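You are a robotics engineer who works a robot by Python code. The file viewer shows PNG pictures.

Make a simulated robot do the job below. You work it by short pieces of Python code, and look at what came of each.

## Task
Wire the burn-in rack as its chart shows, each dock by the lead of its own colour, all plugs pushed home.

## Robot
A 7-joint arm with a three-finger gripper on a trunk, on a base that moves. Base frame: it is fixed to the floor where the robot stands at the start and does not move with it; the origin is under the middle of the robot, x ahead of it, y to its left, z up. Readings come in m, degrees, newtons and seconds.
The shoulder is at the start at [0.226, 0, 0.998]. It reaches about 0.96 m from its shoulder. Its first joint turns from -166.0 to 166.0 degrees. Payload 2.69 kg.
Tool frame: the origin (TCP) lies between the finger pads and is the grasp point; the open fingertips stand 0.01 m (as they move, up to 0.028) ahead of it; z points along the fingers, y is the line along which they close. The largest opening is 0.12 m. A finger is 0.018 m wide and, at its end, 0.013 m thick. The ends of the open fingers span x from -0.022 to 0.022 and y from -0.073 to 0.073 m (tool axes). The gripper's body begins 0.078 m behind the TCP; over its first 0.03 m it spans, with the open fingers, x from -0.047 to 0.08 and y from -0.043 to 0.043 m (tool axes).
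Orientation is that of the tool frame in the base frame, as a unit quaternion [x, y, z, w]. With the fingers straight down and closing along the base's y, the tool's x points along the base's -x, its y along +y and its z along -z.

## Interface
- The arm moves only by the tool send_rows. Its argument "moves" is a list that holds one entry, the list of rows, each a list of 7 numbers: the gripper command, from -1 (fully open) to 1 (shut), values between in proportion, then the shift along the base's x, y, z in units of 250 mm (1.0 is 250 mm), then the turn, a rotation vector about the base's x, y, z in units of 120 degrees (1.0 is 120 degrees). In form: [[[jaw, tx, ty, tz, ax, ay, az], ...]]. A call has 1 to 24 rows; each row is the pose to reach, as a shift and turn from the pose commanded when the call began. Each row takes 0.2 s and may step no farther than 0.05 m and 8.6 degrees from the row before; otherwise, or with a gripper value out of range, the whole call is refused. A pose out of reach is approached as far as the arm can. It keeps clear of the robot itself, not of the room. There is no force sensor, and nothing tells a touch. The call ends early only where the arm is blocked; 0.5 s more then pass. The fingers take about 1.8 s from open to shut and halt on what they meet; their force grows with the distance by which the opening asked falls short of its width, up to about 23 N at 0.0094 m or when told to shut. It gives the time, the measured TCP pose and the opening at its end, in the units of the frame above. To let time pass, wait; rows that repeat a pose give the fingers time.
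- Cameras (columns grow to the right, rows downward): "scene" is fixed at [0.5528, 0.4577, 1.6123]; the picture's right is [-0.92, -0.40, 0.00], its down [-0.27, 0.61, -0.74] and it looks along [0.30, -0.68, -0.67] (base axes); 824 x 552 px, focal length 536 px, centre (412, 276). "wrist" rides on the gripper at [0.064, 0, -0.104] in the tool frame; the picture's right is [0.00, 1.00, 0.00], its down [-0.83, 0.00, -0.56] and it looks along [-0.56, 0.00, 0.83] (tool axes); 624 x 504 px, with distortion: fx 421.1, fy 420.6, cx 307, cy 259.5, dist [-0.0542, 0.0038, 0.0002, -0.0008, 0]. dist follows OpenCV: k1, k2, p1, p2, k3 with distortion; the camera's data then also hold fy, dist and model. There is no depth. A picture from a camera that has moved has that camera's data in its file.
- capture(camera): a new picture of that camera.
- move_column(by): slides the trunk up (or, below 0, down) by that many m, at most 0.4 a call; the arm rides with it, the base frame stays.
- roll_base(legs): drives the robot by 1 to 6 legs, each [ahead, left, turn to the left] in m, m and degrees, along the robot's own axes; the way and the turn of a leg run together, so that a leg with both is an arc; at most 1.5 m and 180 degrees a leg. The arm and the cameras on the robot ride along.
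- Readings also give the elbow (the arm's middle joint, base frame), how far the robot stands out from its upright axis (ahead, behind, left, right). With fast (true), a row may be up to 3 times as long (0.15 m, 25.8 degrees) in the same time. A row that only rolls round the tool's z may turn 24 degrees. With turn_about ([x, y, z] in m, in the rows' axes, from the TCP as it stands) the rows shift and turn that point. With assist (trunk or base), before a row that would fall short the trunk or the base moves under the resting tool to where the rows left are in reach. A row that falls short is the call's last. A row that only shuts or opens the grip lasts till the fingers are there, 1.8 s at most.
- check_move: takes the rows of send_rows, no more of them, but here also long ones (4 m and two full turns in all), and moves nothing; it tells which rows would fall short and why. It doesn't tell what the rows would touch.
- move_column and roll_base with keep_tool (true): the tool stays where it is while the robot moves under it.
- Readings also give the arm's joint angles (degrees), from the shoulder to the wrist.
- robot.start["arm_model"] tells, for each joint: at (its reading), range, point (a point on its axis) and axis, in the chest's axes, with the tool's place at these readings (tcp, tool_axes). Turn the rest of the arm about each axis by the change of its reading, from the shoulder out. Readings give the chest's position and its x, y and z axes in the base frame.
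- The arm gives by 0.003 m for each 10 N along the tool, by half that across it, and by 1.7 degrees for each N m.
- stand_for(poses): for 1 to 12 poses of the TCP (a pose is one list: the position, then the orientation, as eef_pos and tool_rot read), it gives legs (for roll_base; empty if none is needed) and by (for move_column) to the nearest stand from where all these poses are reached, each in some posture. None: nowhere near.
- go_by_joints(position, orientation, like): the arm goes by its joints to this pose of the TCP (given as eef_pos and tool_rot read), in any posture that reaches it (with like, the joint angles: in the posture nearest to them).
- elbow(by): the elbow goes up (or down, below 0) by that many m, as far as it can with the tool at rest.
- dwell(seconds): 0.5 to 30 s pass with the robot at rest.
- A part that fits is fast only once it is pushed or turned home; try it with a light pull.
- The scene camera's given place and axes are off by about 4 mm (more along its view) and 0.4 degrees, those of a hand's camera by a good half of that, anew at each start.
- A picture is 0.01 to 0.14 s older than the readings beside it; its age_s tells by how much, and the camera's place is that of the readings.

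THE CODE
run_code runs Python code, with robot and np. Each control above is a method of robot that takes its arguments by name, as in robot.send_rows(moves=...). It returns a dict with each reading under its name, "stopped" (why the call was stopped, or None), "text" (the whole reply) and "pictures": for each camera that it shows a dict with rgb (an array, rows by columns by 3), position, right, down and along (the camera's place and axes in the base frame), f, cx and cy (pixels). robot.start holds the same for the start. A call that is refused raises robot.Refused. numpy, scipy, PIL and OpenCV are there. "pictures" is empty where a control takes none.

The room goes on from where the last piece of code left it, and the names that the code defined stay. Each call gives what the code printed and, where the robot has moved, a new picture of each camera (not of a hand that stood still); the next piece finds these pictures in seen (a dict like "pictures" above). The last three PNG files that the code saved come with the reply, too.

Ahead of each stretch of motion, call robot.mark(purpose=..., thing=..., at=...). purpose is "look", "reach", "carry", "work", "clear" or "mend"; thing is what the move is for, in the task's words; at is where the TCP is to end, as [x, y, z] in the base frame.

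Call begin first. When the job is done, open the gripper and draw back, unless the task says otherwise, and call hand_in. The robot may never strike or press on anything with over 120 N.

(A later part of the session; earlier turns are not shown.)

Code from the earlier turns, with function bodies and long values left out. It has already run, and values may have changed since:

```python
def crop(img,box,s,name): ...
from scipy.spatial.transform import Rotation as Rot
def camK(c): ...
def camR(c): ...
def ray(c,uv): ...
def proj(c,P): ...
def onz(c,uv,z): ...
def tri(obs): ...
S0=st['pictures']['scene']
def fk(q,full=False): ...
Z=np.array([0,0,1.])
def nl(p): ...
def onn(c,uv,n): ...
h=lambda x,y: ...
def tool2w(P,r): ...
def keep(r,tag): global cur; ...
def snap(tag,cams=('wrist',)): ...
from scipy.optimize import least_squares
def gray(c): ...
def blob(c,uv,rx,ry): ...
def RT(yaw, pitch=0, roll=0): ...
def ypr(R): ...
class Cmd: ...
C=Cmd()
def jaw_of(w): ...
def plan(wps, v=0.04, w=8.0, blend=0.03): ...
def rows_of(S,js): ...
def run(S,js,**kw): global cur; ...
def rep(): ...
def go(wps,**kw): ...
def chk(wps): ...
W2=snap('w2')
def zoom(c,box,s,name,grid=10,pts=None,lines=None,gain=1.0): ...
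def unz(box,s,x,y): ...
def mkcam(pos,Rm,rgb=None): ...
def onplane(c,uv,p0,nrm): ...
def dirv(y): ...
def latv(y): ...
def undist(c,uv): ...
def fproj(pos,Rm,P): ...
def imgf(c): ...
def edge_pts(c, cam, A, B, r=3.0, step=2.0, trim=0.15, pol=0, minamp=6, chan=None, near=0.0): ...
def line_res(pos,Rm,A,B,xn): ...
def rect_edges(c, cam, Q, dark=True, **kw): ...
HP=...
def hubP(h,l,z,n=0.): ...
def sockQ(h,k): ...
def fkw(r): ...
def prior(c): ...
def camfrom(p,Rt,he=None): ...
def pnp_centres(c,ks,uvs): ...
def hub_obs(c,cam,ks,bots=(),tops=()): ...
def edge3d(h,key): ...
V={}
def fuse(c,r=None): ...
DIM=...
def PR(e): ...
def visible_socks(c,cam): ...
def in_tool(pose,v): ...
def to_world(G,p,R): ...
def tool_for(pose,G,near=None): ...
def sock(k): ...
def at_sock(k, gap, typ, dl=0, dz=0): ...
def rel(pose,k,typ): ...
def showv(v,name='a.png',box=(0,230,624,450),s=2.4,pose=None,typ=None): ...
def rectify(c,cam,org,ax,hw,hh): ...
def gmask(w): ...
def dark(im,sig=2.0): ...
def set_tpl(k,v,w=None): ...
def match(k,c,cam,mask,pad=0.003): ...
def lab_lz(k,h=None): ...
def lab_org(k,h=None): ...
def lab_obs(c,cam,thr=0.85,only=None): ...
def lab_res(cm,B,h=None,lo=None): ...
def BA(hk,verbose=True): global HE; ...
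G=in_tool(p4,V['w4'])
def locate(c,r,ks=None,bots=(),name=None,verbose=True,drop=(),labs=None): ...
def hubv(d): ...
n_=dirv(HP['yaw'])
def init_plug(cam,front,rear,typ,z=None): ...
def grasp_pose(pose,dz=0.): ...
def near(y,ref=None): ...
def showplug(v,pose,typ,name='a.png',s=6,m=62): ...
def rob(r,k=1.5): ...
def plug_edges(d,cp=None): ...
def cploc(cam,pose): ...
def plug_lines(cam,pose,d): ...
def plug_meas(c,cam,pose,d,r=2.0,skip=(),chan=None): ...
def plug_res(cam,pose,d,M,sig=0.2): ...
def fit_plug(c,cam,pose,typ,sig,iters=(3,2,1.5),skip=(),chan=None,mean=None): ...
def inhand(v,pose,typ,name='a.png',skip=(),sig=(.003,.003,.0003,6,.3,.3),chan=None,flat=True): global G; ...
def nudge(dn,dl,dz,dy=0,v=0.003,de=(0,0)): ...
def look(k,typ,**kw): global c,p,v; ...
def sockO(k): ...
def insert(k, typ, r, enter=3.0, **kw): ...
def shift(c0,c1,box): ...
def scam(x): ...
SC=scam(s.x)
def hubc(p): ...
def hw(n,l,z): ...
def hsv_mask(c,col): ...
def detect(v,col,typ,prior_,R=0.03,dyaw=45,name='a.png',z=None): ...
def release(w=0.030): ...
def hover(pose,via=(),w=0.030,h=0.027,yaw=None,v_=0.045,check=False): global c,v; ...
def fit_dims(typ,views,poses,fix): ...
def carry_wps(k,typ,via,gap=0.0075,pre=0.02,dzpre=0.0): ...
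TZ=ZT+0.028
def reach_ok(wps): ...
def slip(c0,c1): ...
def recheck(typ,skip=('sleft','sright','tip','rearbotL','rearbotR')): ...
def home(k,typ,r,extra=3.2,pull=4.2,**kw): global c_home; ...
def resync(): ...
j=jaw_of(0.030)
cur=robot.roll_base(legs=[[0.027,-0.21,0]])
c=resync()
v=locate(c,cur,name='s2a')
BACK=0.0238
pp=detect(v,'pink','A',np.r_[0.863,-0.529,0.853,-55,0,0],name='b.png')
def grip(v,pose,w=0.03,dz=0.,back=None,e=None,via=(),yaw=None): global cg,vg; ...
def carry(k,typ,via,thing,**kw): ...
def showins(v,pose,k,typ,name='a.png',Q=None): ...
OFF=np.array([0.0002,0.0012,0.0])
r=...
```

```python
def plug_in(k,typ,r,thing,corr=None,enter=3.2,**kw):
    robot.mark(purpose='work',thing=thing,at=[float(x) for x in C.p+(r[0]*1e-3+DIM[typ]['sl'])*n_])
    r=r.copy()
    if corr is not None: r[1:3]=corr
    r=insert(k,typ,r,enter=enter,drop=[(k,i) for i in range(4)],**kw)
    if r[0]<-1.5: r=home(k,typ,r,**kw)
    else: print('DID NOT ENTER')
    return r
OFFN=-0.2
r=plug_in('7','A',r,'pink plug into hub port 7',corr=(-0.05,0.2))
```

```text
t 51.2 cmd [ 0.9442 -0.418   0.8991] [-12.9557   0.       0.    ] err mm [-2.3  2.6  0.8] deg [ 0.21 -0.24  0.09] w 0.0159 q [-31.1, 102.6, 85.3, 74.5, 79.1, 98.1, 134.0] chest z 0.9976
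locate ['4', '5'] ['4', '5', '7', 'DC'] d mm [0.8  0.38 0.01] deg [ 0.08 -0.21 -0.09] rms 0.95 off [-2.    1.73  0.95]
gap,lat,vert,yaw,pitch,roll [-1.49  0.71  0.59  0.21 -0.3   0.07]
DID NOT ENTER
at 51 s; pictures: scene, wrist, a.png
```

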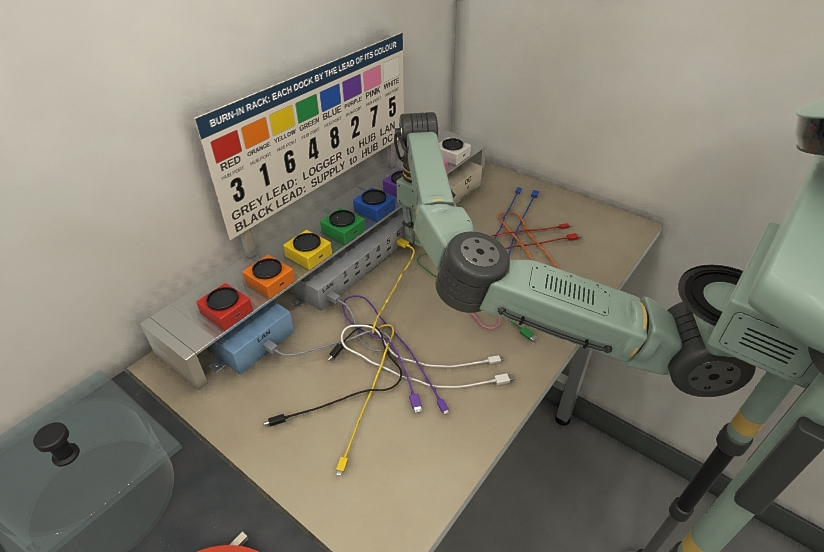

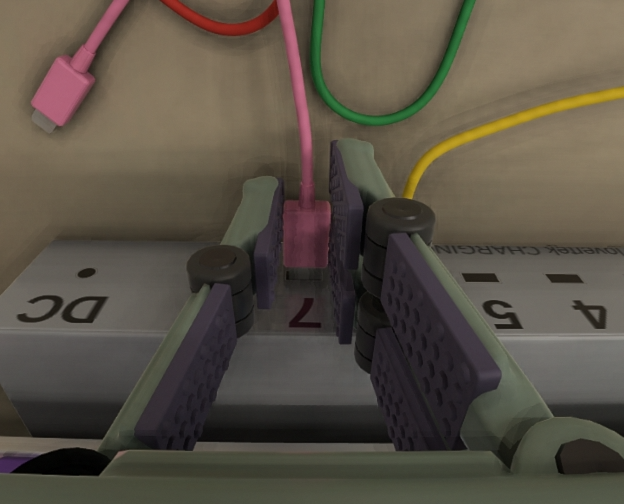

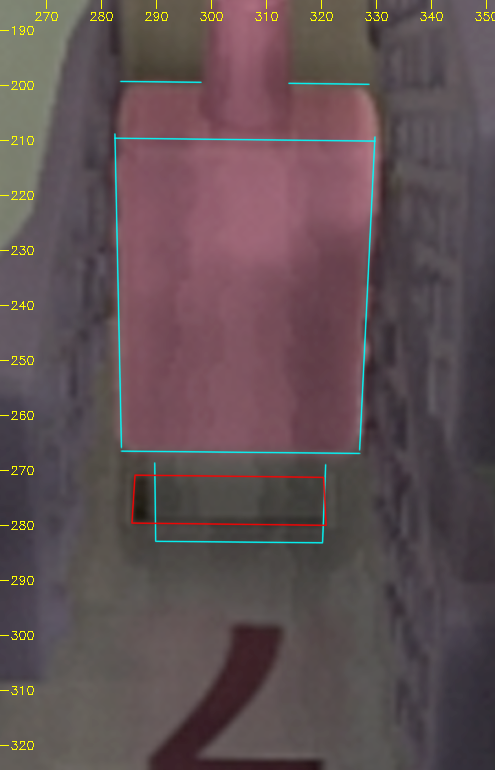

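```python
nudge(1.2,-0.7,-0.5,-0.15,v=0.002);r=look('7','A',drop=[('7',i) for i in range(4)])
if r[0]<-2.2: r=home('7','A',r)
```

```text
t 51.6 cmd [ 0.9452 -0.4189  0.8986] [-13.1057   0.       0.    ] err mm [-0.7  2.7  1.5] deg [ 0.36 -0.37  0.19] w 0.0159 q [-30.9, 102.6, 85.4, 74.1, 79.1, 98.2, 134.1] chest z 0.9976
locate ['4', '5'] ['4', '5', '7', 'DC'] d mm [0.53 0.15 0.02] deg [ 0.06 -0.07 -0.02] rms 1.07 off [-1.89  2.01  1.59]
gap,lat,vert,yaw,pitch,roll [-2.69  0.35  0.59  0.28 -0.55  0.12]
t 52.6 cmd [ 0.9524 -0.4207  0.8986] [-13.1057   0.       0.    ] err mm [-3.1  3.1  2.2] deg [-0.11 -0.7   0.03] w 0.0159 q [-29.9, 102.4, 85.6, 71.8, 79.0, 98.5, 135.8] chest z 0.9993
locate ['4', '5'] ['4', '5', '7', 'DC'] d mm [ 0.33 -0.29 -0.63] deg [-0.03 -0.08 -0.01] rms 0.91 off [-3.71  1.91  1.57]
gap,lat,vert,yaw,pitch,roll [-8.16 -0.1   0.41 -0.17 -0.85 -0.12]
press 23 N
t 53.3 cmd [ 0.9481 -0.4196  0.8986] [-13.1057   0.       0.    ] err mm [0.9 2.1 1.8] deg [-0.11  0.13 -0.1 ] w 0.0159 q [-30.6, 102.4, 85.3, 73.2, 79.3, 97.8, 135.2] chest z 0.9974
locate ['4', '5'] ['4', '5', '7', 'DC'] d mm [ 0.25 -0.08  0.01] deg [ 0.01 -0.01 -0.01] rms 1.03 off [0.57 1.96 1.21]
gap,lat,vert,yaw,pitch,roll [-8.27 -0.1   0.46 -0.18 -0.1  -0.23]
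pull 5 N; scene shift px [-0.23  0.63]
at 53 s; pictures: scene, wrist, a.png
```

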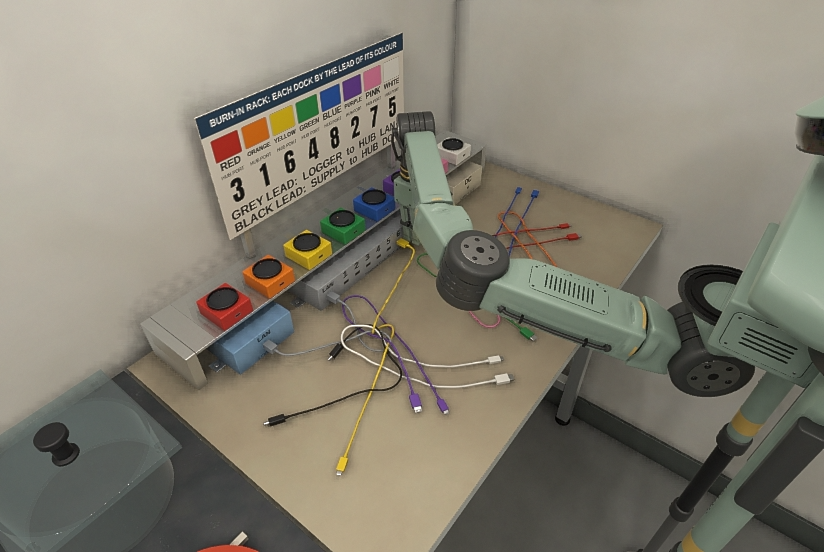

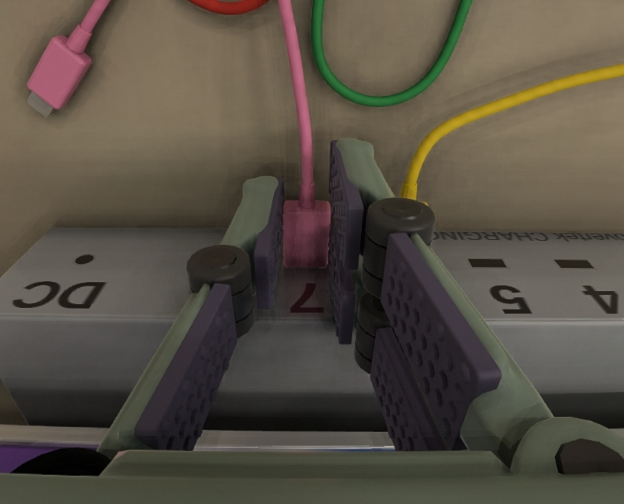

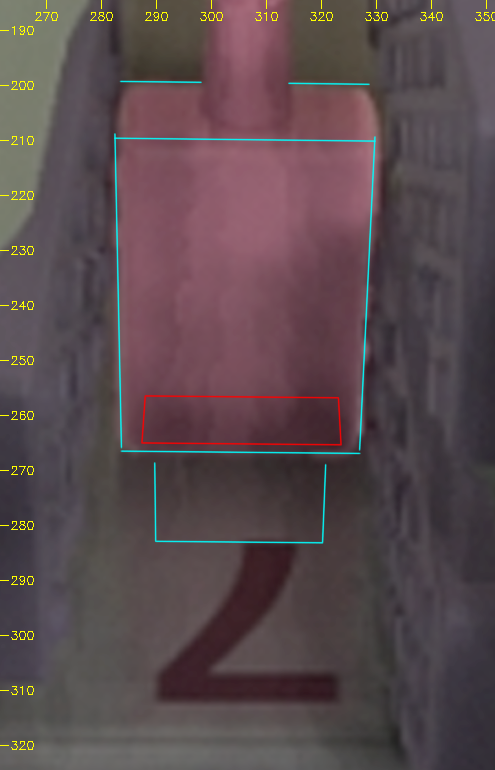

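```python
SC0=dict(SC);SC0['rgb']=S0['rgb']
cs=lambda x,y:(370+x/9-.5,120+y/9-.5)
du={'red':(130+755/7-.5,240+525/7-.5),'orange':(130+1064/7-.5,240+305/7-.5),'yellow':h(246,611),'green':h(524,417),'blue':h(773,240),'purple':cs(405,628),'pink':cs(635,465),'white':cs(847,318)}
du={k:blob(S0,u,3,2) for k,u in du.items()}
va=V['s2a'];up=blob(va['c'],(270,447.5),12,3)
P,e=tri([(SC,du['pink']),(va['cam'],(269.8,448))]);print(hubc(P),P,e)
P,e=tri([(SC,du['purple']),(V['w2']['cam'],(18,464))]);print(hubc(P),P,e)
def onface(cam,uv,n): return onplane(cam,uv,hubP(HP,0,0,n),dirv(HP['yaw']))
for k,u in du.items(): print(k,hubc(onface(SC,u,0.030)))
for nm,u in (('pinkBL',(329.5,421)),('pinkBR',(220,430))): print(nm,hubc(onface(va['cam'],u,0.030)))
zoom(va['c'],(200,395,420,460),5,'a.png',gain=1.2)
zoom(W2,(0,425,120,485),6,'b.png',gain=1.2)
```

```text
[ 0.0302 -0.25    0.072 ] [ 0.9625 -0.5907  0.9461] [array([-0. , -0.1]), array([ 0.1, -0.5])]
[ 0.0302 -0.1495  0.0721] [ 0.9859 -0.493   0.9462] [array([-0.,  0.]), array([-0.1,  0.1])]
red [0.03   0.3505 0.0728]
orange [0.03   0.25   0.0726]
yellow [0.03   0.15   0.0724]
green [0.03   0.0506 0.0724]
blue [ 0.03   -0.0494  0.0718]
purple [ 0.03   -0.1494  0.0723]
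pink [ 0.03   -0.2498  0.0719]
white [ 0.03   -0.3517  0.0703]
pinkBL [ 0.03   -0.2163  0.0598]
pinkBR [ 0.03   -0.2811  0.0574]
at 53 s; pictures: a.png, b.png
```

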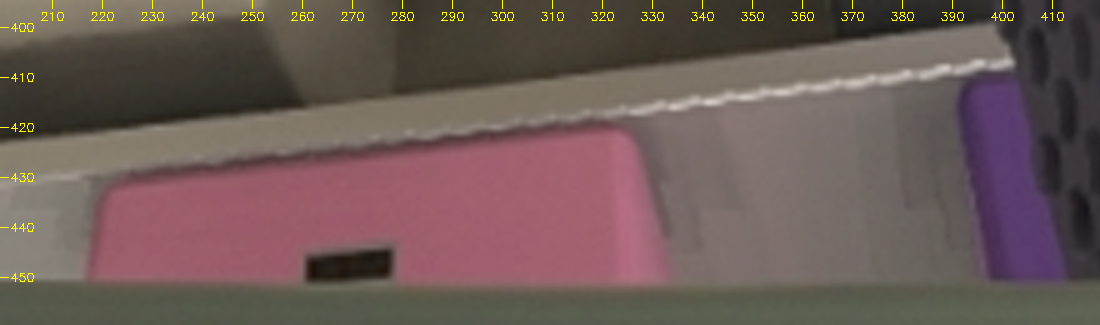

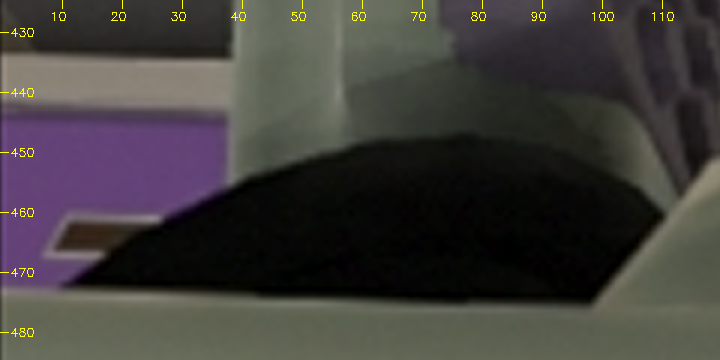

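```python
DK=['red','orange','yellow','green','blue','purple','pink','white']
HP.update(dn=0.030,dz=0.072,dl=0.0,dp=0.100,cw=0.0096,ch=0.0038,sup=-0.330)
_sockQ=sockQ
def sockQ(h,k):
    if k in DK: return np.array([hubP(h,h['dl']+(3.5-DK.index(k))*h['dp']+a*h['cw']/2,h['dz']+b*h['ch']/2,h['dn']) for a,b in ((-1,-1),(1,-1),(1,1),(-1,1))])
    return _sockQ(h,k)
def sock(k):
    if k=='DC': return np.r_[hubP(HP,-HP['lan'],0),HP['yaw'],0,0]
    if k=='SUP': return np.r_[hubP(HP,HP['sup'],0),HP['yaw'],0,0]
    return np.r_[sockQ(HP,k).mean(0),HP['yaw'],0,0]
def visible_socks(c,cam):
    ks=[];im=c['rgb'].astype(float);mk=gmask(c['gripper_width'])
    for k in list('12345678')+['LAN','LOG']+DK:
        Q=sockQ(HP,k);m=Q.mean(0)
        if (m-cam['position'])@cam['along']<0.03 or np.abs(fproj(cam['position'],camR(cam),m[None])).max()>0.85: continue
        u=proj(cam,m+(Q-m)*0.4);ring=np.vstack([Q,(Q+np.roll(Q,1,0))/2]);dd=ring-m
        ro=proj(cam,ring+0.0022*(np.sign(np.round(dd@latv(HP['yaw']),5))[:,None]*latv(HP['yaw'])+np.sign(np.round(dd[:,2],5))[:,None]*Z))
        if ro.min()<1 or ro[:,0].max()>622 or ro[:,1].max()>448: continue
        a=im[np.int32(u[:,1]+.5),np.int32(u[:,0]+.5)].max(1);b=im[np.int32(ro[:,1]+.5),np.int32(ro[:,0]+.5)];bm=b.max(1)
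        if a.max()<0.68*bm.min() and bm.min()>0.72*np.median(bm) and np.ptp((b[:,1]-b[:,0])/bm)<0.15: ks.append(k)
    return ks
def rows_of(S,js):
    Rc=RT(*C.e);out=[];prev=np.zeros(3)
    for s,j in zip(S,js):
        rv=(RT(*s[3:])*Rc.inv()).as_rotvec(degrees=True);a=np.linalg.norm(rv)
        if a>90:
            alt=rv*(a-360)/a
            if np.linalg.norm(alt-prev)<np.linalg.norm(rv-prev): rv=alt
        prev=rv;out.append([float(j)]+[float(x) for x in (s[:3]-C.p)/0.25]+[float(x) for x in rv/120])
    return out
pc_=detect(v,'pink','C',np.r_[0.897,-0.498,0.852,-53,0,0],name=None);vfar=v
j=jaw_of(0.025)
robot.mark(purpose='clear',thing='pink plug in hub port 7',at=[float(x) for x in C.p+[0,0,0.025]])
release(0.022)
robot.mark(purpose='reach',thing='pink lead, dock plug',at=[float(x) for x in grasp_pose(pc_)])
hover(pc_,[(C.p-0.004*n_+0.024*Z,C.e,jaw_of(0.022),0.02)],w=0.025);pc_=detect(v,'pink','C',pc_);vh=v
```

```text
detect pink C score 1.03 [  0.8973  -0.4996   0.852  -56.8155  -0.3936   0.1053] fit 2.33 hub [-0.0545 -0.1766]
t 56.1 cmd [ 0.8841 -0.4809  0.9042] [-56.8155   0.       0.    ] err mm [ 1.1  3.8 -1.9] deg [ 0.2  -0.16  0.05] w 0.0254 q [-26.9, 101.7, 82.4, 81.9, 79.5, 99.1, 165.9] chest z 0.9974
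locate ['8'] ['8'] d mm [ 1.33 -0.37  0.78] deg [ 0.   -0.01 -0.  ] rms 0.78 off [ 1.15  2.39 -0.82]
detect pink C score 1.04 [  0.8981  -0.501    0.8519 -57.0356  -0.3347  -0.03  ] fit 2.17 hub [-0.0533 -0.1779]
at 56 s; pictures: scene, wrist, a.png
```

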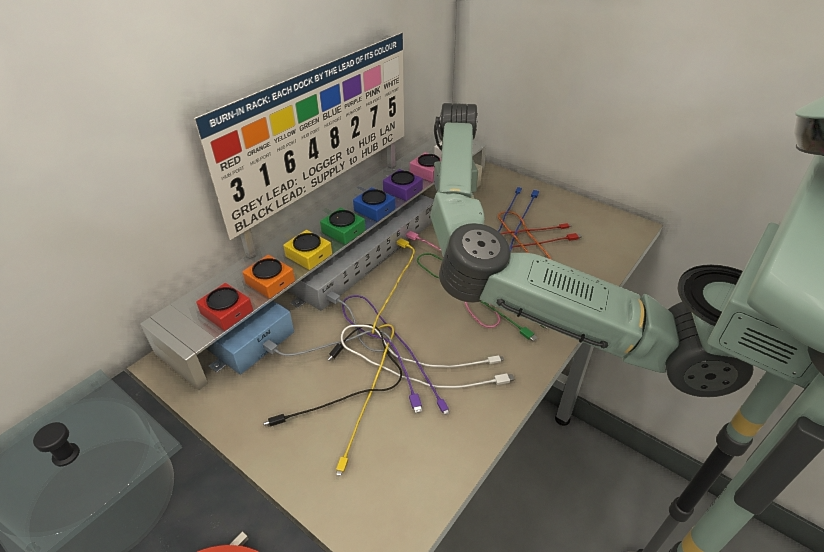

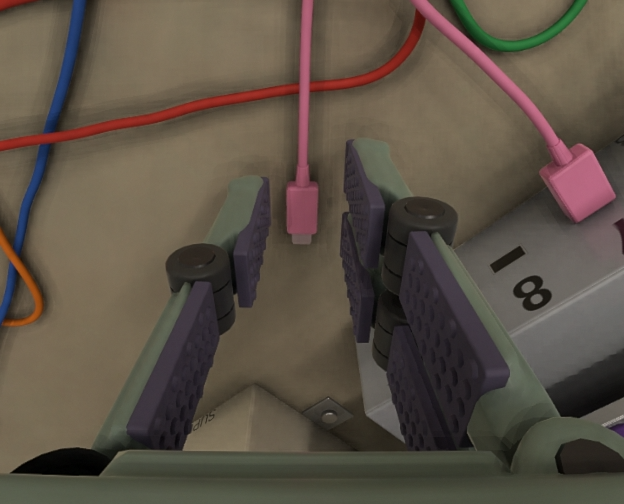

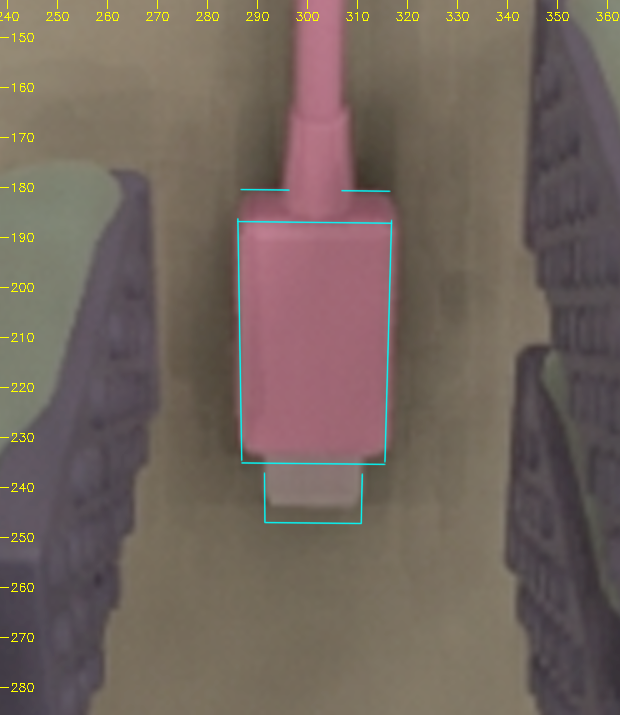

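```python
DIM['C'].update(L=0.0212,W=0.0122,sl=0.0061,sw=0.008)
pc_=detect(v,'pink','C',pc_,name=None)
OFF=np.array([0.0006,0.0016,0.0])
grip(v,pc_,0.025,dz=-0.0008,back=0.0236);ph=inhand(vg,pc_,'C',None)
d,ps=fit_dims('C',[vh,vg],[pc_,ph],dict(sh=0.0001,H=0.0005))
DIM['C']={k:float(x) for k,x in d.items()};ph=inhand(vg,ps[1],'C')
```

```text
detect pink C score 1.05 [  0.8977  -0.5003   0.8519 -57.3118  -0.2507  -0.0215] fit 1.35 hub [-0.0539 -0.1773]
t 58.1 cmd [ 0.8838 -0.4823  0.8768] [-57.3118   0.       0.    ] err mm [0.5 1.4 2.1] deg [ 0.18  0.16 -0.05] w 0.0125 q [-27.2, 99.7, 83.9, 83.1, 81.1, 97.1, 165.9] chest z 0.9974
locate ['8'] ['8'] d mm [ 0.98  0.19 -0.32] deg [ 0.01 -0.01  0.  ] rms 0.85 off [1.41 2.22 0.83]
in hand [-23.11  -0.22  25.73] ypr [-0.52 -0.48 -0.  ] z 0.00338 fit 1.58
{'L': np.float64(20.79), 'W': np.float64(12.4), 'H': np.float64(6.5), 'sl': np.float64(6.18), 'sw': np.float64(8.25), 'sh': np.float64(2.5)} [np.float64(0.00363), np.float64(0.00346)]
in hand [-22.73  -0.26  25.62] ypr [-0.7  -0.22 -0.02] z 0.00348 fit 1.29
at 58 s; pictures: scene, wrist, a.png
```

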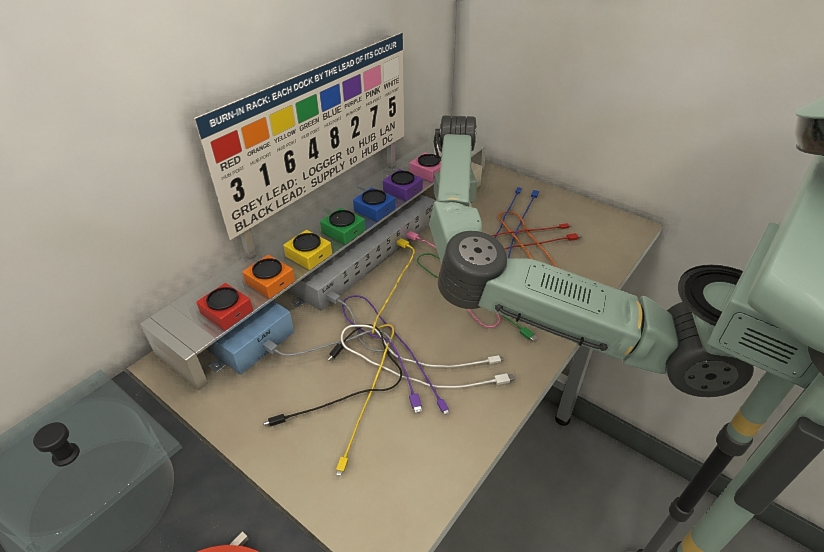

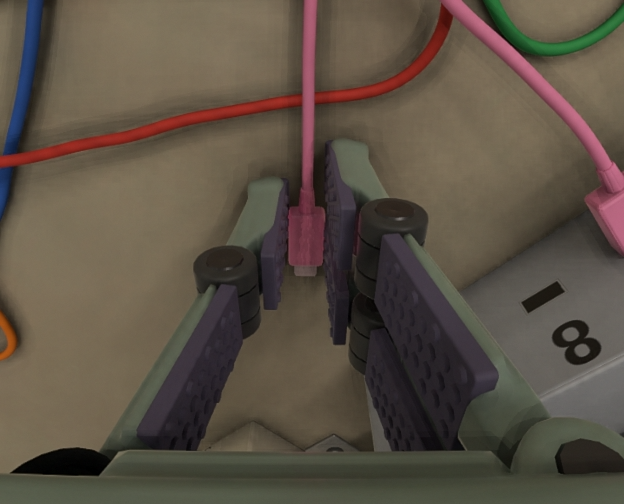

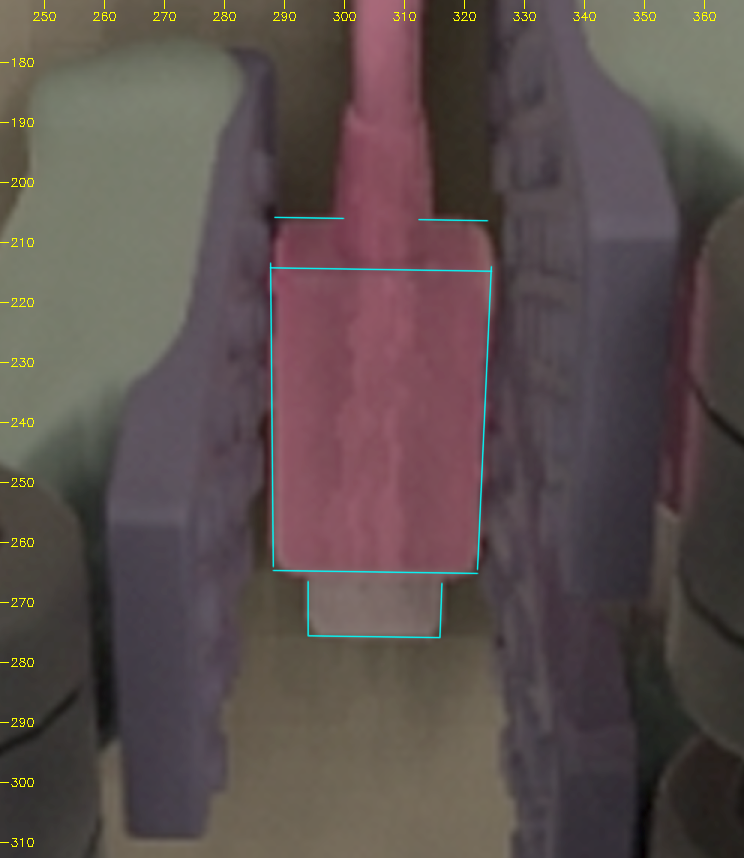

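```python
DZ=HP['z']+HP['dz']+0.0256
r=carry('pink','C',[(C.p+[0,0,0.035],C.e,1,0.03),(hw(-0.07,-0.225,DZ+0.002),-22,1,0.04)],'pink lead, dock plug to pink dock',name='dk_pink')
print([ (e[0],np.round(line_res(v['cam']['position'],camR(v['cam']),*edge3d(HP,e[0]),e[1]).mean(),2)) for e in v['E']])
```

```text
t 60.7 cmd [ 0.9261 -0.5838  0.9716] [-12.8303   0.       0.    ] err mm [-1.3  2.9 -0.8] deg [-0.14 -0.01  0.11] w 0.0125 q [-1.6, 108.0, 88.1, 43.1, 79.0, 104.4, 135.6] chest z 0.9974
locate ['8', 'purple', 'pink', 'white'] ['8', 'DC'] d mm [ 1.44 -0.35  0.47] deg [ 0.02  0.03 -0.01] rms 2.01 off [ 0.45  1.82 -0.27]
gap,lat,vert,yaw,pitch,roll [ 7.38  0.1  -0.41 -0.16 -0.26  0.11]
[(('s', '8', 0), np.float64(0.05)), (('s', '8', 1), np.float64(-0.29)), (('s', '8', 2), np.float64(-0.01)), (('s', '8', 3), np.float64(-0.19)), (('s', 'purple', 0), np.float64(0.31)), (('s', 'purple', 1), np.float64(0.05)), (('s', 'purple', 2), np.float64(0.51)), (('s', 'purple', 3), np.float64(0.19)), (('s', 'pink', 0), np.float64(0.07)), (('s', 'pink', 1), np.float64(-0.07)), (('s', 'pink', 2), np.float64(0.24)), (('s', 'pink', 3), np.float64(-0.28)), (('s', 'white', 0), np.float64(-0.24)), (('s', 'white', 1), np.float64(-0.41)), (('s', 'white', 2), np.float64(-0.48)), (('s', 'white', 3), np.float64(-0.34))]
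at 61 s; pictures: scene, wrist, a.png
```

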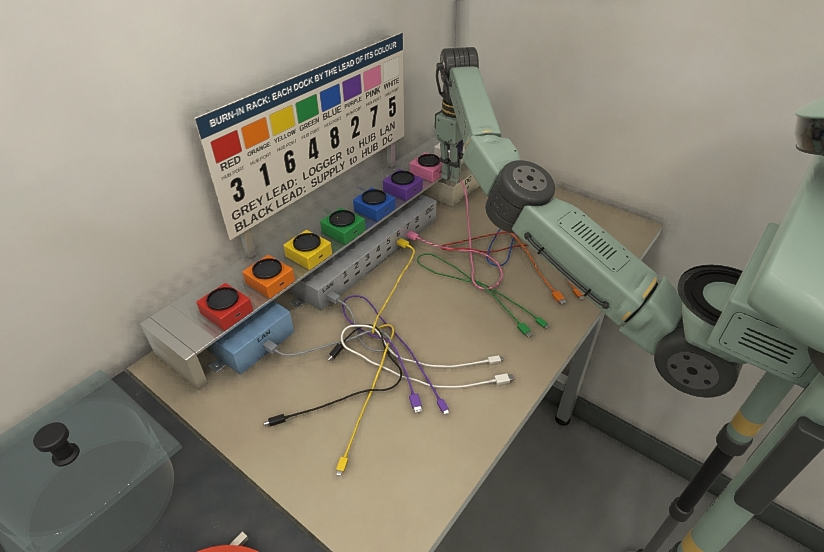

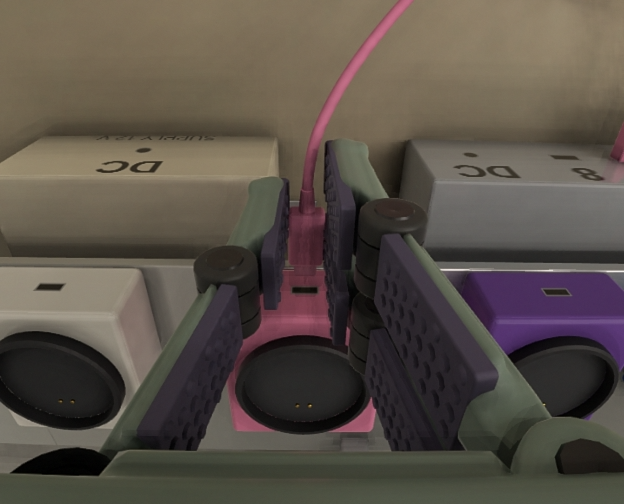

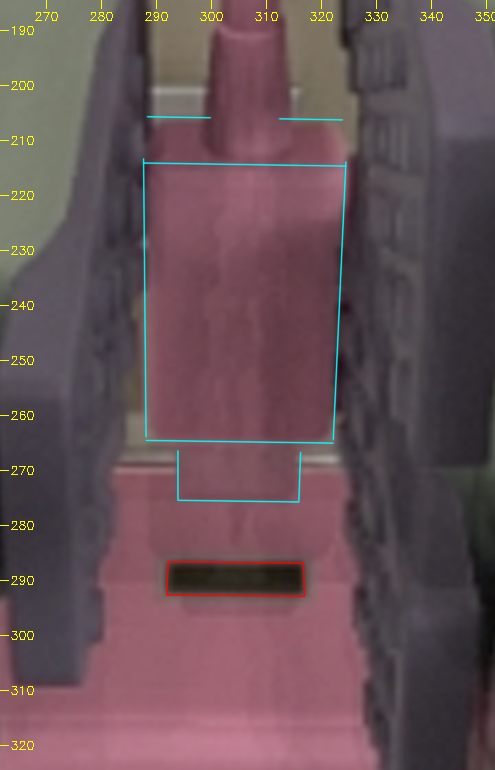

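```python
V.pop('yA',None)
for n in ('w12',): V[n]['E']=[e for e in V[n]['E'] if e[0]!=('s','LOG',0) and e[0]!=('s','LOG',1)]
HK=('x','y','z','yaw','pitch','lan','aw','ah','rw','rh','bot','log','labn','dn','dz','dl','cw','ch')
HP['dp']=0.1*1.0005;HP['logz']=0.
BA(HK)
v=V['dk_pink'];p=to_world(G,v['p'],v['R']);r=rel(p,'pink','C');print(r)
n_=dirv(HP['yaw']);l_=latv(HP['yaw']);YH=HP['yaw']
print('supply',hubc(onface(v['cam'],blob(v['c'],(143,150.3),11,5),0.0)),'DC',hubc(onface(v['cam'],blob(v['c'],(470,155),11,5),0.0)))
```

```text
w1 rms 0.77 lab 0.37 d [0.11 0.54 0.01] [0.   0.   0.04]
w2 rms 0.91 lab 0.34 d [ 0.   -0.18 -0.22] [ 0.05  0.02 -0.04]
w3 rms 1.15 lab 0.34 d [-0.76 -1.02 -0.17] [-0.04  0.01  0.01]
w4 rms 1.53 lab 0.0 d [-0.07 -0.15  0.2 ] [-0.07  0.01  0.02]
w5 rms 0.89 lab 0.43 d [-1.05 -0.1  -0.34] [ 0.01  0.02 -0.03]
w6 rms 1.11 lab 0.36 d [-0.23 -0.36 -0.23] [ 0.01 -0.    0.  ]
w11 rms 1.16 lab 0.39 d [0.39 0.42 0.  ] [0.01 0.   0.02]
w12 rms 0.38 lab 0.41 d [0.4  0.41 0.09] [ 0.   -0.01  0.  ]
y6 rms 1.08 lab 0.16 d [-0.17 -0.05 -0.23] [ 0.   -0.01 -0.06]
s2a rms 0.69 lab 0.38 d [0.26 0.49 0.25] [ 0.01 -0.01  0.01]
p7 rms 1.05 lab 0.42 d [0.2  0.16 0.51] [ 0.   -0.04  0.03]
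dk_pink rms 2.21 lab 0.28 d [ 0.43 -0.35  0.16] [ 0.01 -0.   -0.03]
{'x': (0.99079, 0.0003), 'y': (-0.34083, 0.00019), 'z': (0.87403, 0.00064), 'yaw': (-13.62219, 0.04888), 'pitch': (0.03401, 3e-05), 'lan': (0.1682, 0.00014), 'aw': (0.01321, 2e-05), 'ah': (0.00567, 2e-05), 'rw': (0.01293, 5e-05), 'rh': (0.0089, 8e-05), 'bot': (-0.02437, 0.00013), 'log': (0.33043, 0.00026), 'labn': (0.00029, 4e-05), 'dn': (0.03008, 0.00016), 'dz': (0.07171, 0.00032), 'dl': (0.00026, 0.00025), 'cw': (0.00973, 5e-05), 'ch': (0.0037, 7e-05)}
HE [ 0.1919  0.0105 -0.9621] [-0.0279  0.1471 -0.1654] sd [0.2627 0.117  0.614 ] [0.069  0.0336 0.0409]
[ 7.3259  0.1622 -0.3943 -0.0805 -0.2342  0.1085]
supply [-0.     -0.3298 -0.0002] DC [-0.     -0.168   0.0001]
at 61 s; pictures: none, as the robot has not moved
```

```python
HP['sup']=-0.3298
robot.mark(purpose='work',thing='pink plug into pink dock',at=[float(x) for x in C.p+0.0135*n_])
nudge(6.0,-0.2,0.4);r=look('pink','C',drop=[('pink',i) for i in range(4)])
```

```text
t 61.8 cmd [ 0.9319 -0.5854  0.972 ] [-12.8303   0.       0.    ] err mm [-0.1  3.6  0.2] deg [-0.14  0.1   0.13] w 0.0125 q [-0.1, 108.0, 88.5, 40.0, 79.5, 104.6, 137.4] chest z 0.9975
locate ['8', 'purple', 'white'] ['8', 'DC'] d mm [-0.75 -0.79 -0.51] deg [ 0.01 -0.01 -0.02] rms 1.82 off [-1.37  1.44  0.13]
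gap,lat,vert,yaw,pitch,roll [ 2.1  -0.17  0.78 -0.07 -0.12  0.12]
at 62 s; pictures: scene, wrist, a.png
```

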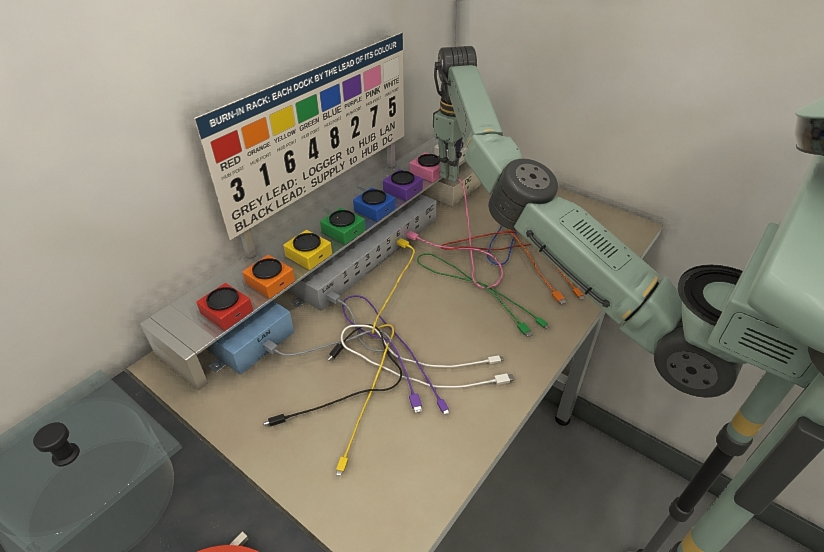

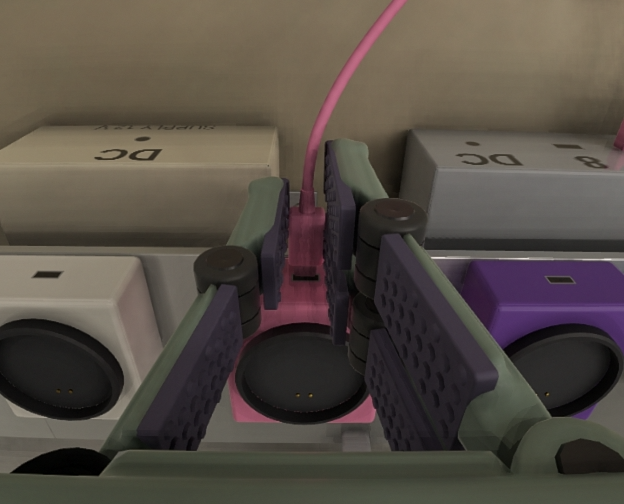

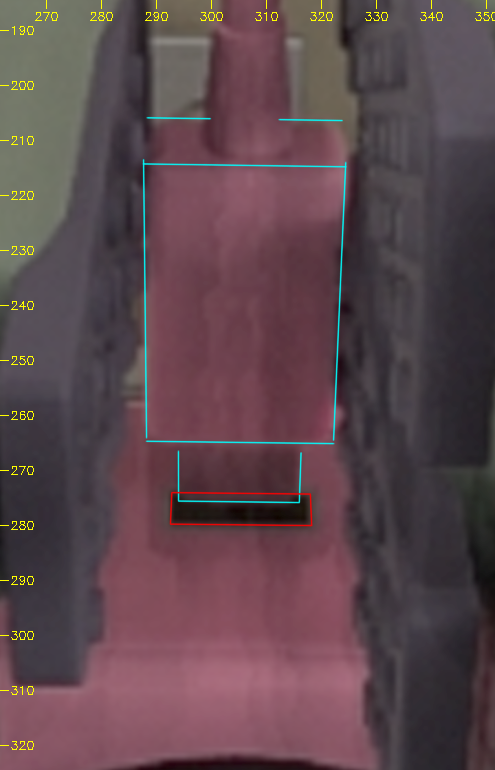

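```python
def plug_in(k,typ,r,thing,corr=None,enter=3.6,slow=False,**kw):
    global OFFN
    if thing: robot.mark(purpose='work',thing=thing,at=[float(x) for x in C.p+(r[0]*1e-3+DIM[typ]['sl'])*n_])
    r=r.copy();OFFN=hubv(v['p']-C.p)[0]*1e3-(0 if slow else 0.6)
    if corr is not None: r[1:3]=corr
    r=insert(k,typ,r,enter=enter+(0 if slow else 0.4),drop=[(k,i) for i in range(4)],**kw)
    if r[0]<-1.4: r=home(k,typ,r,**kw)
    else: print('DID NOT ENTER')
    return r
r=plug_in('pink','C',r,None,corr=(-0.15,0.4),enter=3.0,slow=True)
```

```text
t 62.6 cmd [ 0.9373 -0.5865  0.9716] [-12.7802   0.       0.    ] err mm [-2.6  2.5  0.8] deg [-0.32 -0.25  0.2 ] w 0.0125 q [1.5, 107.8, 89.0, 36.8, 79.8, 105.1, 139.2] chest z 0.9983
locate ['8', 'purple', 'white'] ['8', 'DC'] d mm [ 0.43  0.56 -0.21] deg [-0.02 -0.02  0.03] rms 2.31 off [-3.27  1.24  0.65]
gap,lat,vert,yaw,pitch,roll [-1.35 -0.24  0.73 -0.14 -0.45  0.17]
DID NOT ENTER
at 63 s; pictures: scene, wrist, a.png
```

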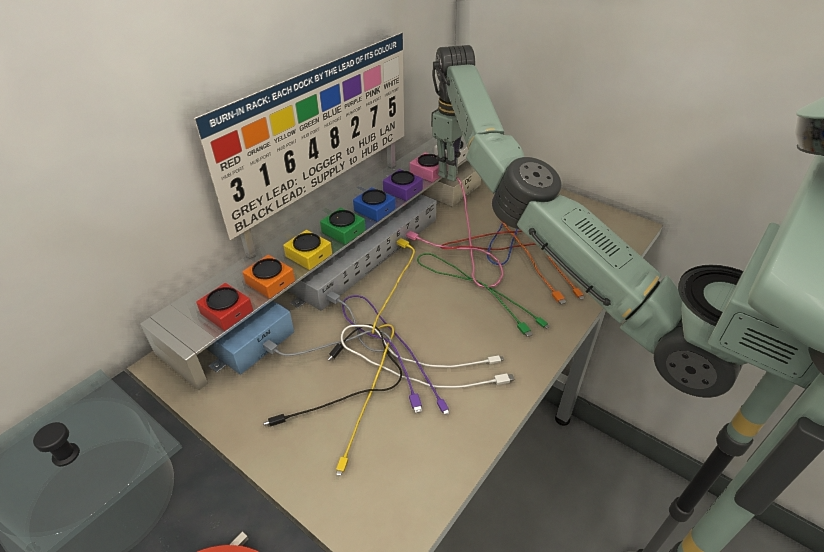

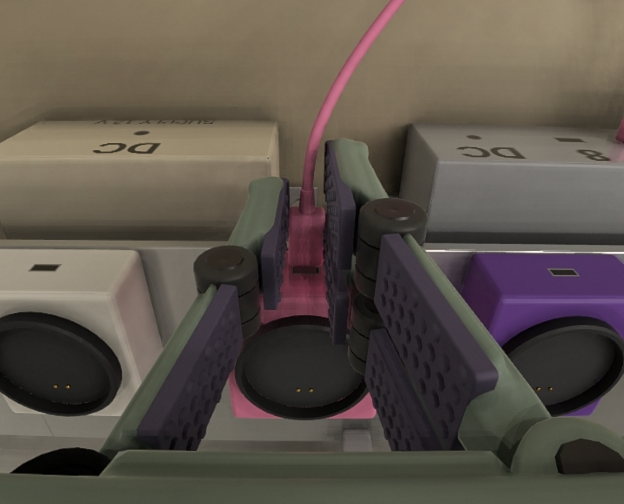

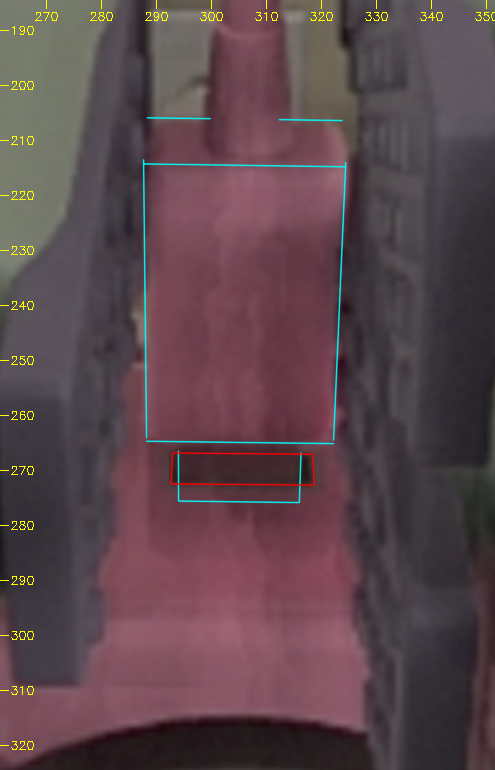

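```python
def home(k,typ,r,extra=3.3,corr=(0,0),**kw):
    global c_home
    lag=hubv(v['p']-C.p)[0]*1e3-OFFN
    nudge(DIM[typ]['sl']*1e3+r[0]+lag+extra-0.3,-corr[0],-corr[1],v=0.003);r1=look(k,typ,**kw);c_home=c
    lag=hubv(v['p']-C.p)[0]*1e3-OFFN;print('press',round(-lag/0.15),'N; shoulder gap',round(r1[0]+DIM[typ]['sl']*1e3-0.72*r1[2],2))
    if r1[0]+DIM[typ]['sl']*1e3-0.72*r1[2]>0.5 or lag>-1.8: print('NOT HOME');return r1
    nudge(lag-1.0,0,0,v=0.004);r2=look(k,typ,**kw);print('pull',round((hubv(v['p']-C.p)[0]*1e3-OFFN)/0.15),'N; shoulder gap',round(r2[0]+DIM[typ]['sl']*1e3-0.72*r2[2],2));return r2
r=home('pink','C',r,corr=(-0.15,0.0))
```

```text
t 63.5 cmd [ 0.9431 -0.5878  0.9716] [-12.7802   0.       0.    ] err mm [-3.9  3.1 -0.3] deg [-0.43 -0.5   0.29] w 0.0125 q [3.2, 107.7, 89.5, 33.2, 80.3, 105.5, 141.2] chest z 0.9984
locate ['purple', 'white'] ['8', 'DC'] d mm [ 0.01  0.04 -0.39] deg [-0.1  -0.03  0.1 ] rms 1.97 off [-4.75  1.25  0.58]
gap,lat,vert,yaw,pitch,roll [-5.69 -0.1   0.55 -0.19 -0.67  0.17]
press 23 N; shoulder gap 0.09
t 64.1 cmd [ 0.9388 -0.5867  0.9716] [-12.7802   0.       0.    ] err mm [ 0.2  2.  -0.6] deg [-0.32  0.21  0.14] w 0.0125 q [2.0, 107.8, 89.2, 35.7, 80.2, 104.8, 139.7] chest z 0.9974
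locate ['8', 'purple', 'white'] ['8', 'DC'] d mm [-0.85  0.14  0.53] deg [0.04 0.02 0.09] rms 2.24 off [-0.71  1.31  0.36]
gap,lat,vert,yaw,pitch,roll [-5.63  0.    0.65 -0.08 -0.04  0.16]
pull 4 N; shoulder gap 0.08
at 64 s; pictures: scene, wrist, a.png
```

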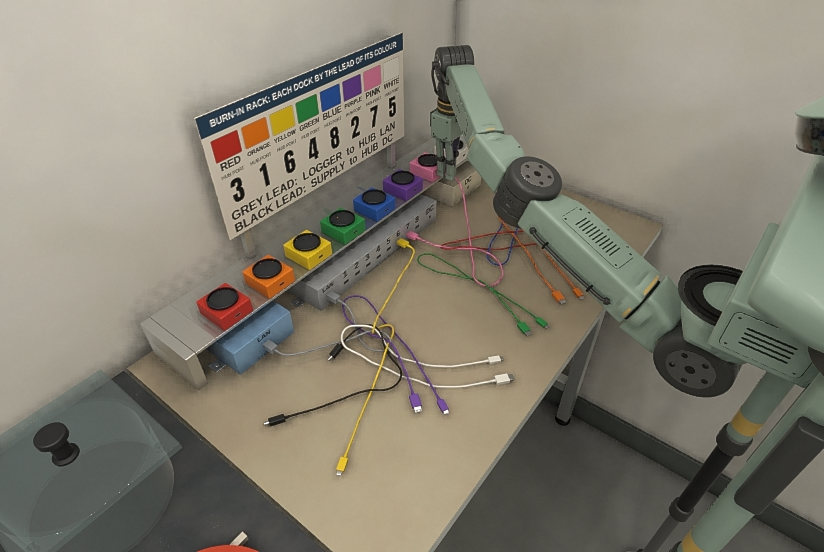

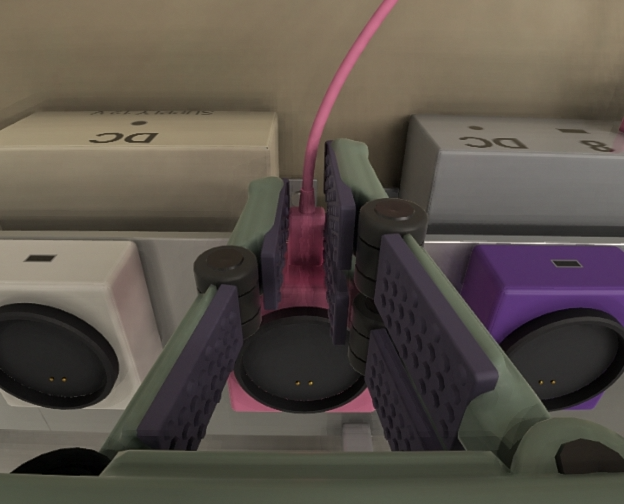

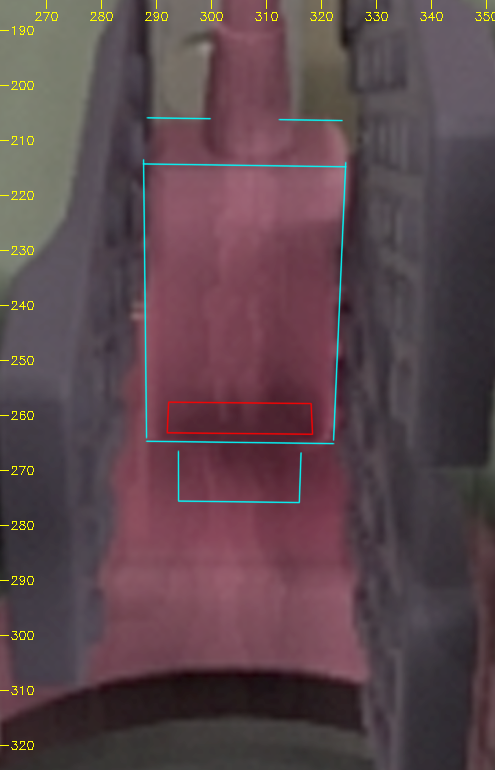

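```python
for uv in ((700,482),(760,514),(590,422)): print('skirting foot',hubc(onz(SC,uv,0.0))[:2])
print('corner',hubc(onface(SC,(456.5,100),0.19)))
pb=init_plug(SC,(535.6,190.3),(533.8,196.5),'A');print(pb,hubc(pb))
pb[3]=-89+360
j=jaw_of(0.028)
via=[(C.p-0.005*n_+0.026*Z,C.e,jaw_of(0.024),0.02),(hw(-0.10,-0.26,1.005),20,j),(hw(-0.15,-0.30,0.98),170,j),(hw(-0.148,-0.37,0.945),255,j)]
hover(pb,via,w=0.028,check=True)
zoom(S0,(495,175,560,215),12,'a.png')
```

```text
skirting foot [-0.8076 -0.5335]
skirting foot [-0.9799 -0.5393]
skirting foot [-0.4433 -0.5262]
corner [ 0.19   -0.5476  0.1027]
[  0.7567  -0.74     0.8528 -84.0252   0.       0.    ] [-0.1335 -0.443  -0.0212]
would fall short: row 9, 10, 11 (row 9: joint 7 at its end (1 is at the shoulder); short by 0.002 m and 16.0 degrees; another posture of the arm reaches the last pose; with assist the robot looks for a place from which the rows are in reach)
at 64 s; pictures: scene, wrist, a.png
```

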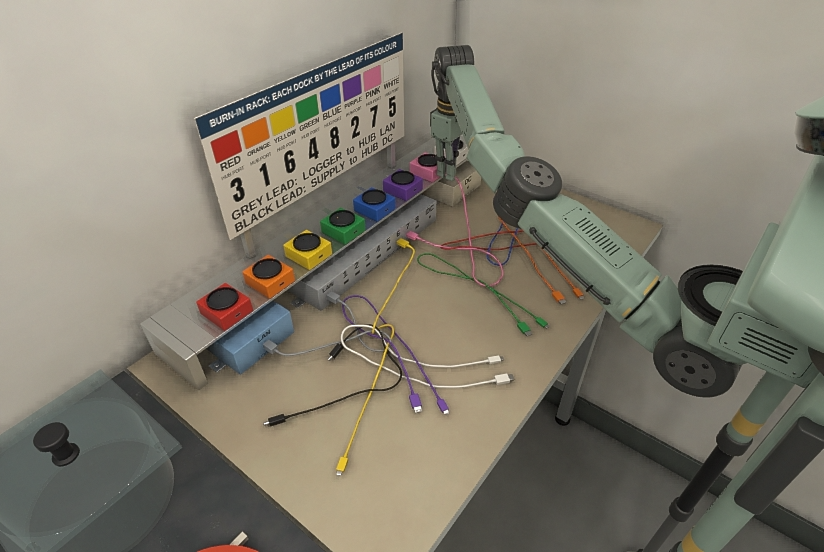

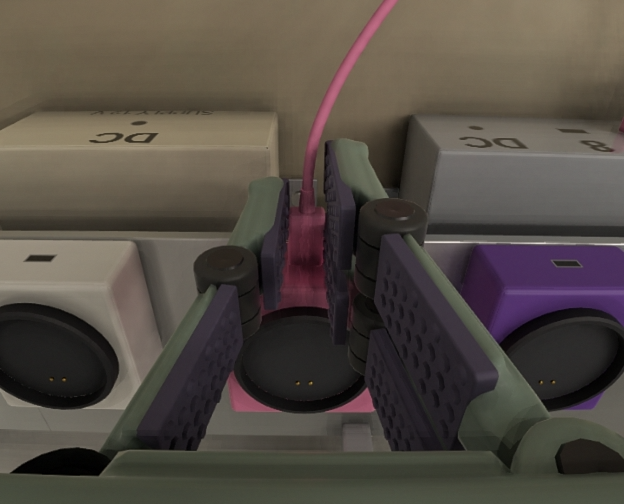

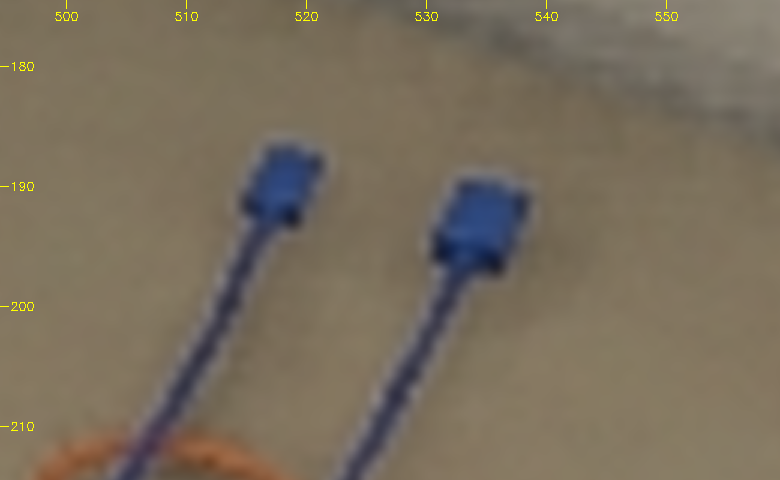

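```python
def ik(p,e,q,elz=None,chest=None,A=None):
    chest=np.array(cur['chest position']) if chest is None else chest;A=np.array(cur['chest axes']).T if A is None else A
    Rt=A.T@RT(*np.atleast_1d(e)).as_matrix();pt=A.T@(np.array(p)-chest);q=np.array(q,float)
    def f(x):
        T,P,_=fk(x,True);r=np.r_[(T[:3,3]-pt)*100,Rot.from_matrix(T[:3,:3]@Rt.T).as_rotvec()*30]
        return np.r_[r,(x[1]-elz)*0.05] if elz is not None else np.r_[r,(x[1]-q[1])*0.01]
    s=least_squares(f,q);T,P,_=fk(s.x,True);return s.x,np.abs(s.fun[:6]).max(),chest+A@P[3]
gp=grasp_pose(pb)
for j2 in (90,100,108,114,118):
    q,e,el=ik(gp,-89,[10,100,80,50,80,100,180],j2);print(np.round(q),round(e,3),hubc(el))
for j2 in (100,110):
    q,e,el=ik(gp,-89,[70,100,-80,50,-80,100,-120],j2);print(np.round(q),round(e,3),hubc(el))
for dn in (0.06,0.10,0.13):
    q,e,el=ik(gp,-89,[10,100,80,50,80,100,180],100,chest=np.array(cur['chest position'])+dn*n_);print(dn,np.round(q),round(e,3))
```

```text
[  9.  90.  71.  64.  99. 108. 182.] 0.0 [-0.2737 -0.1004  0.1353]
[  7. 100.  87.  64.  82.  97. 182.] 0.0 [-0.2766 -0.0891  0.1881]
[  8. 108.  99.  64.  70.  90. 184.] 0.0 [-0.2871 -0.0899  0.2293]
[  9. 114. 110.  64.  60.  84. 187.] 0.0 [-0.2997 -0.0964  0.259 ]
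[ 11. 118. 118.  64.  52.  80. 189.] 0.0 [-0.3107 -0.1038  0.278 ]
[  73.  100.  -87.   64.  -82.   97. -113.] 0.0 [-0.4875 -0.3348  0.188 ]
[  72.  110. -103.   64.  -66.   88. -115.] 0.0 [-0.4873 -0.3204  0.2392]
0.06 [  4. 100.  85.  78.  81.  97. 172.] 0.0
0.1 [  3. 100.  84.  86.  80.  97. 165.] 0.0
0.13 [  3. 100.  83.  91.  80.  97. 160.] 0.0
at 64 s; pictures: none, as the robot has not moved
```

```python
pb[3]=-89.
hp=grasp_pose(pb,0.062)-OFF-0.095*dirv(-14.3)
wp=[(C.p-0.005*n_+0.026*Z,C.e,jaw_of(0.024),0.02),(hw(-0.08,-0.29,1.0),-30,j),(hp,-88,j)]
assert reach_ok(wp)
robot.mark(purpose='clear',thing='pink plug in pink dock',at=[float(x) for x in wp[0][0]])
release(0.024)
robot.mark(purpose='reach',thing='blue lead, hub plug',at=[float(x) for x in grasp_pose(pb)])
go(wp,v=0.046,w=8.3)
cur=robot.roll_base(legs=[[0.095,0,0]]);print(cur['stopped'])
c=resync();v=locate(c,cur)
pb=detect(v,'blue','A',pb)
```

```text
t 67.4 cmd [ 0.6636 -0.6943  0.9392] [-88.   0.   0.] err mm [ 0.5  2.1 -1.9] deg [0.11 0.01 0.32] w 0.0278 q [4.1, 104.9, 80.8, 81.2, 76.7, 101.1, 166.0] chest z 0.9974
None
resync [ 0.7543 -0.7169  0.9378] [-87.7312   0.0032   0.162 ] [0.2549, -0.1659, -13.8] [-0.1412 -0.4212  0.0638]
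locate [] [] d mm [0. 0. 0.] deg [0. 0. 0.] rms 0.0 off [0.21 1.7  0.  ]
detect blue A score 1.04 [  0.7558  -0.7465   0.8529 -88.8896  -0.0022  -0.0079] fit 1.29 hub [-0.1329 -0.4496]
at 69 s; pictures: scene, wrist, a.png
```

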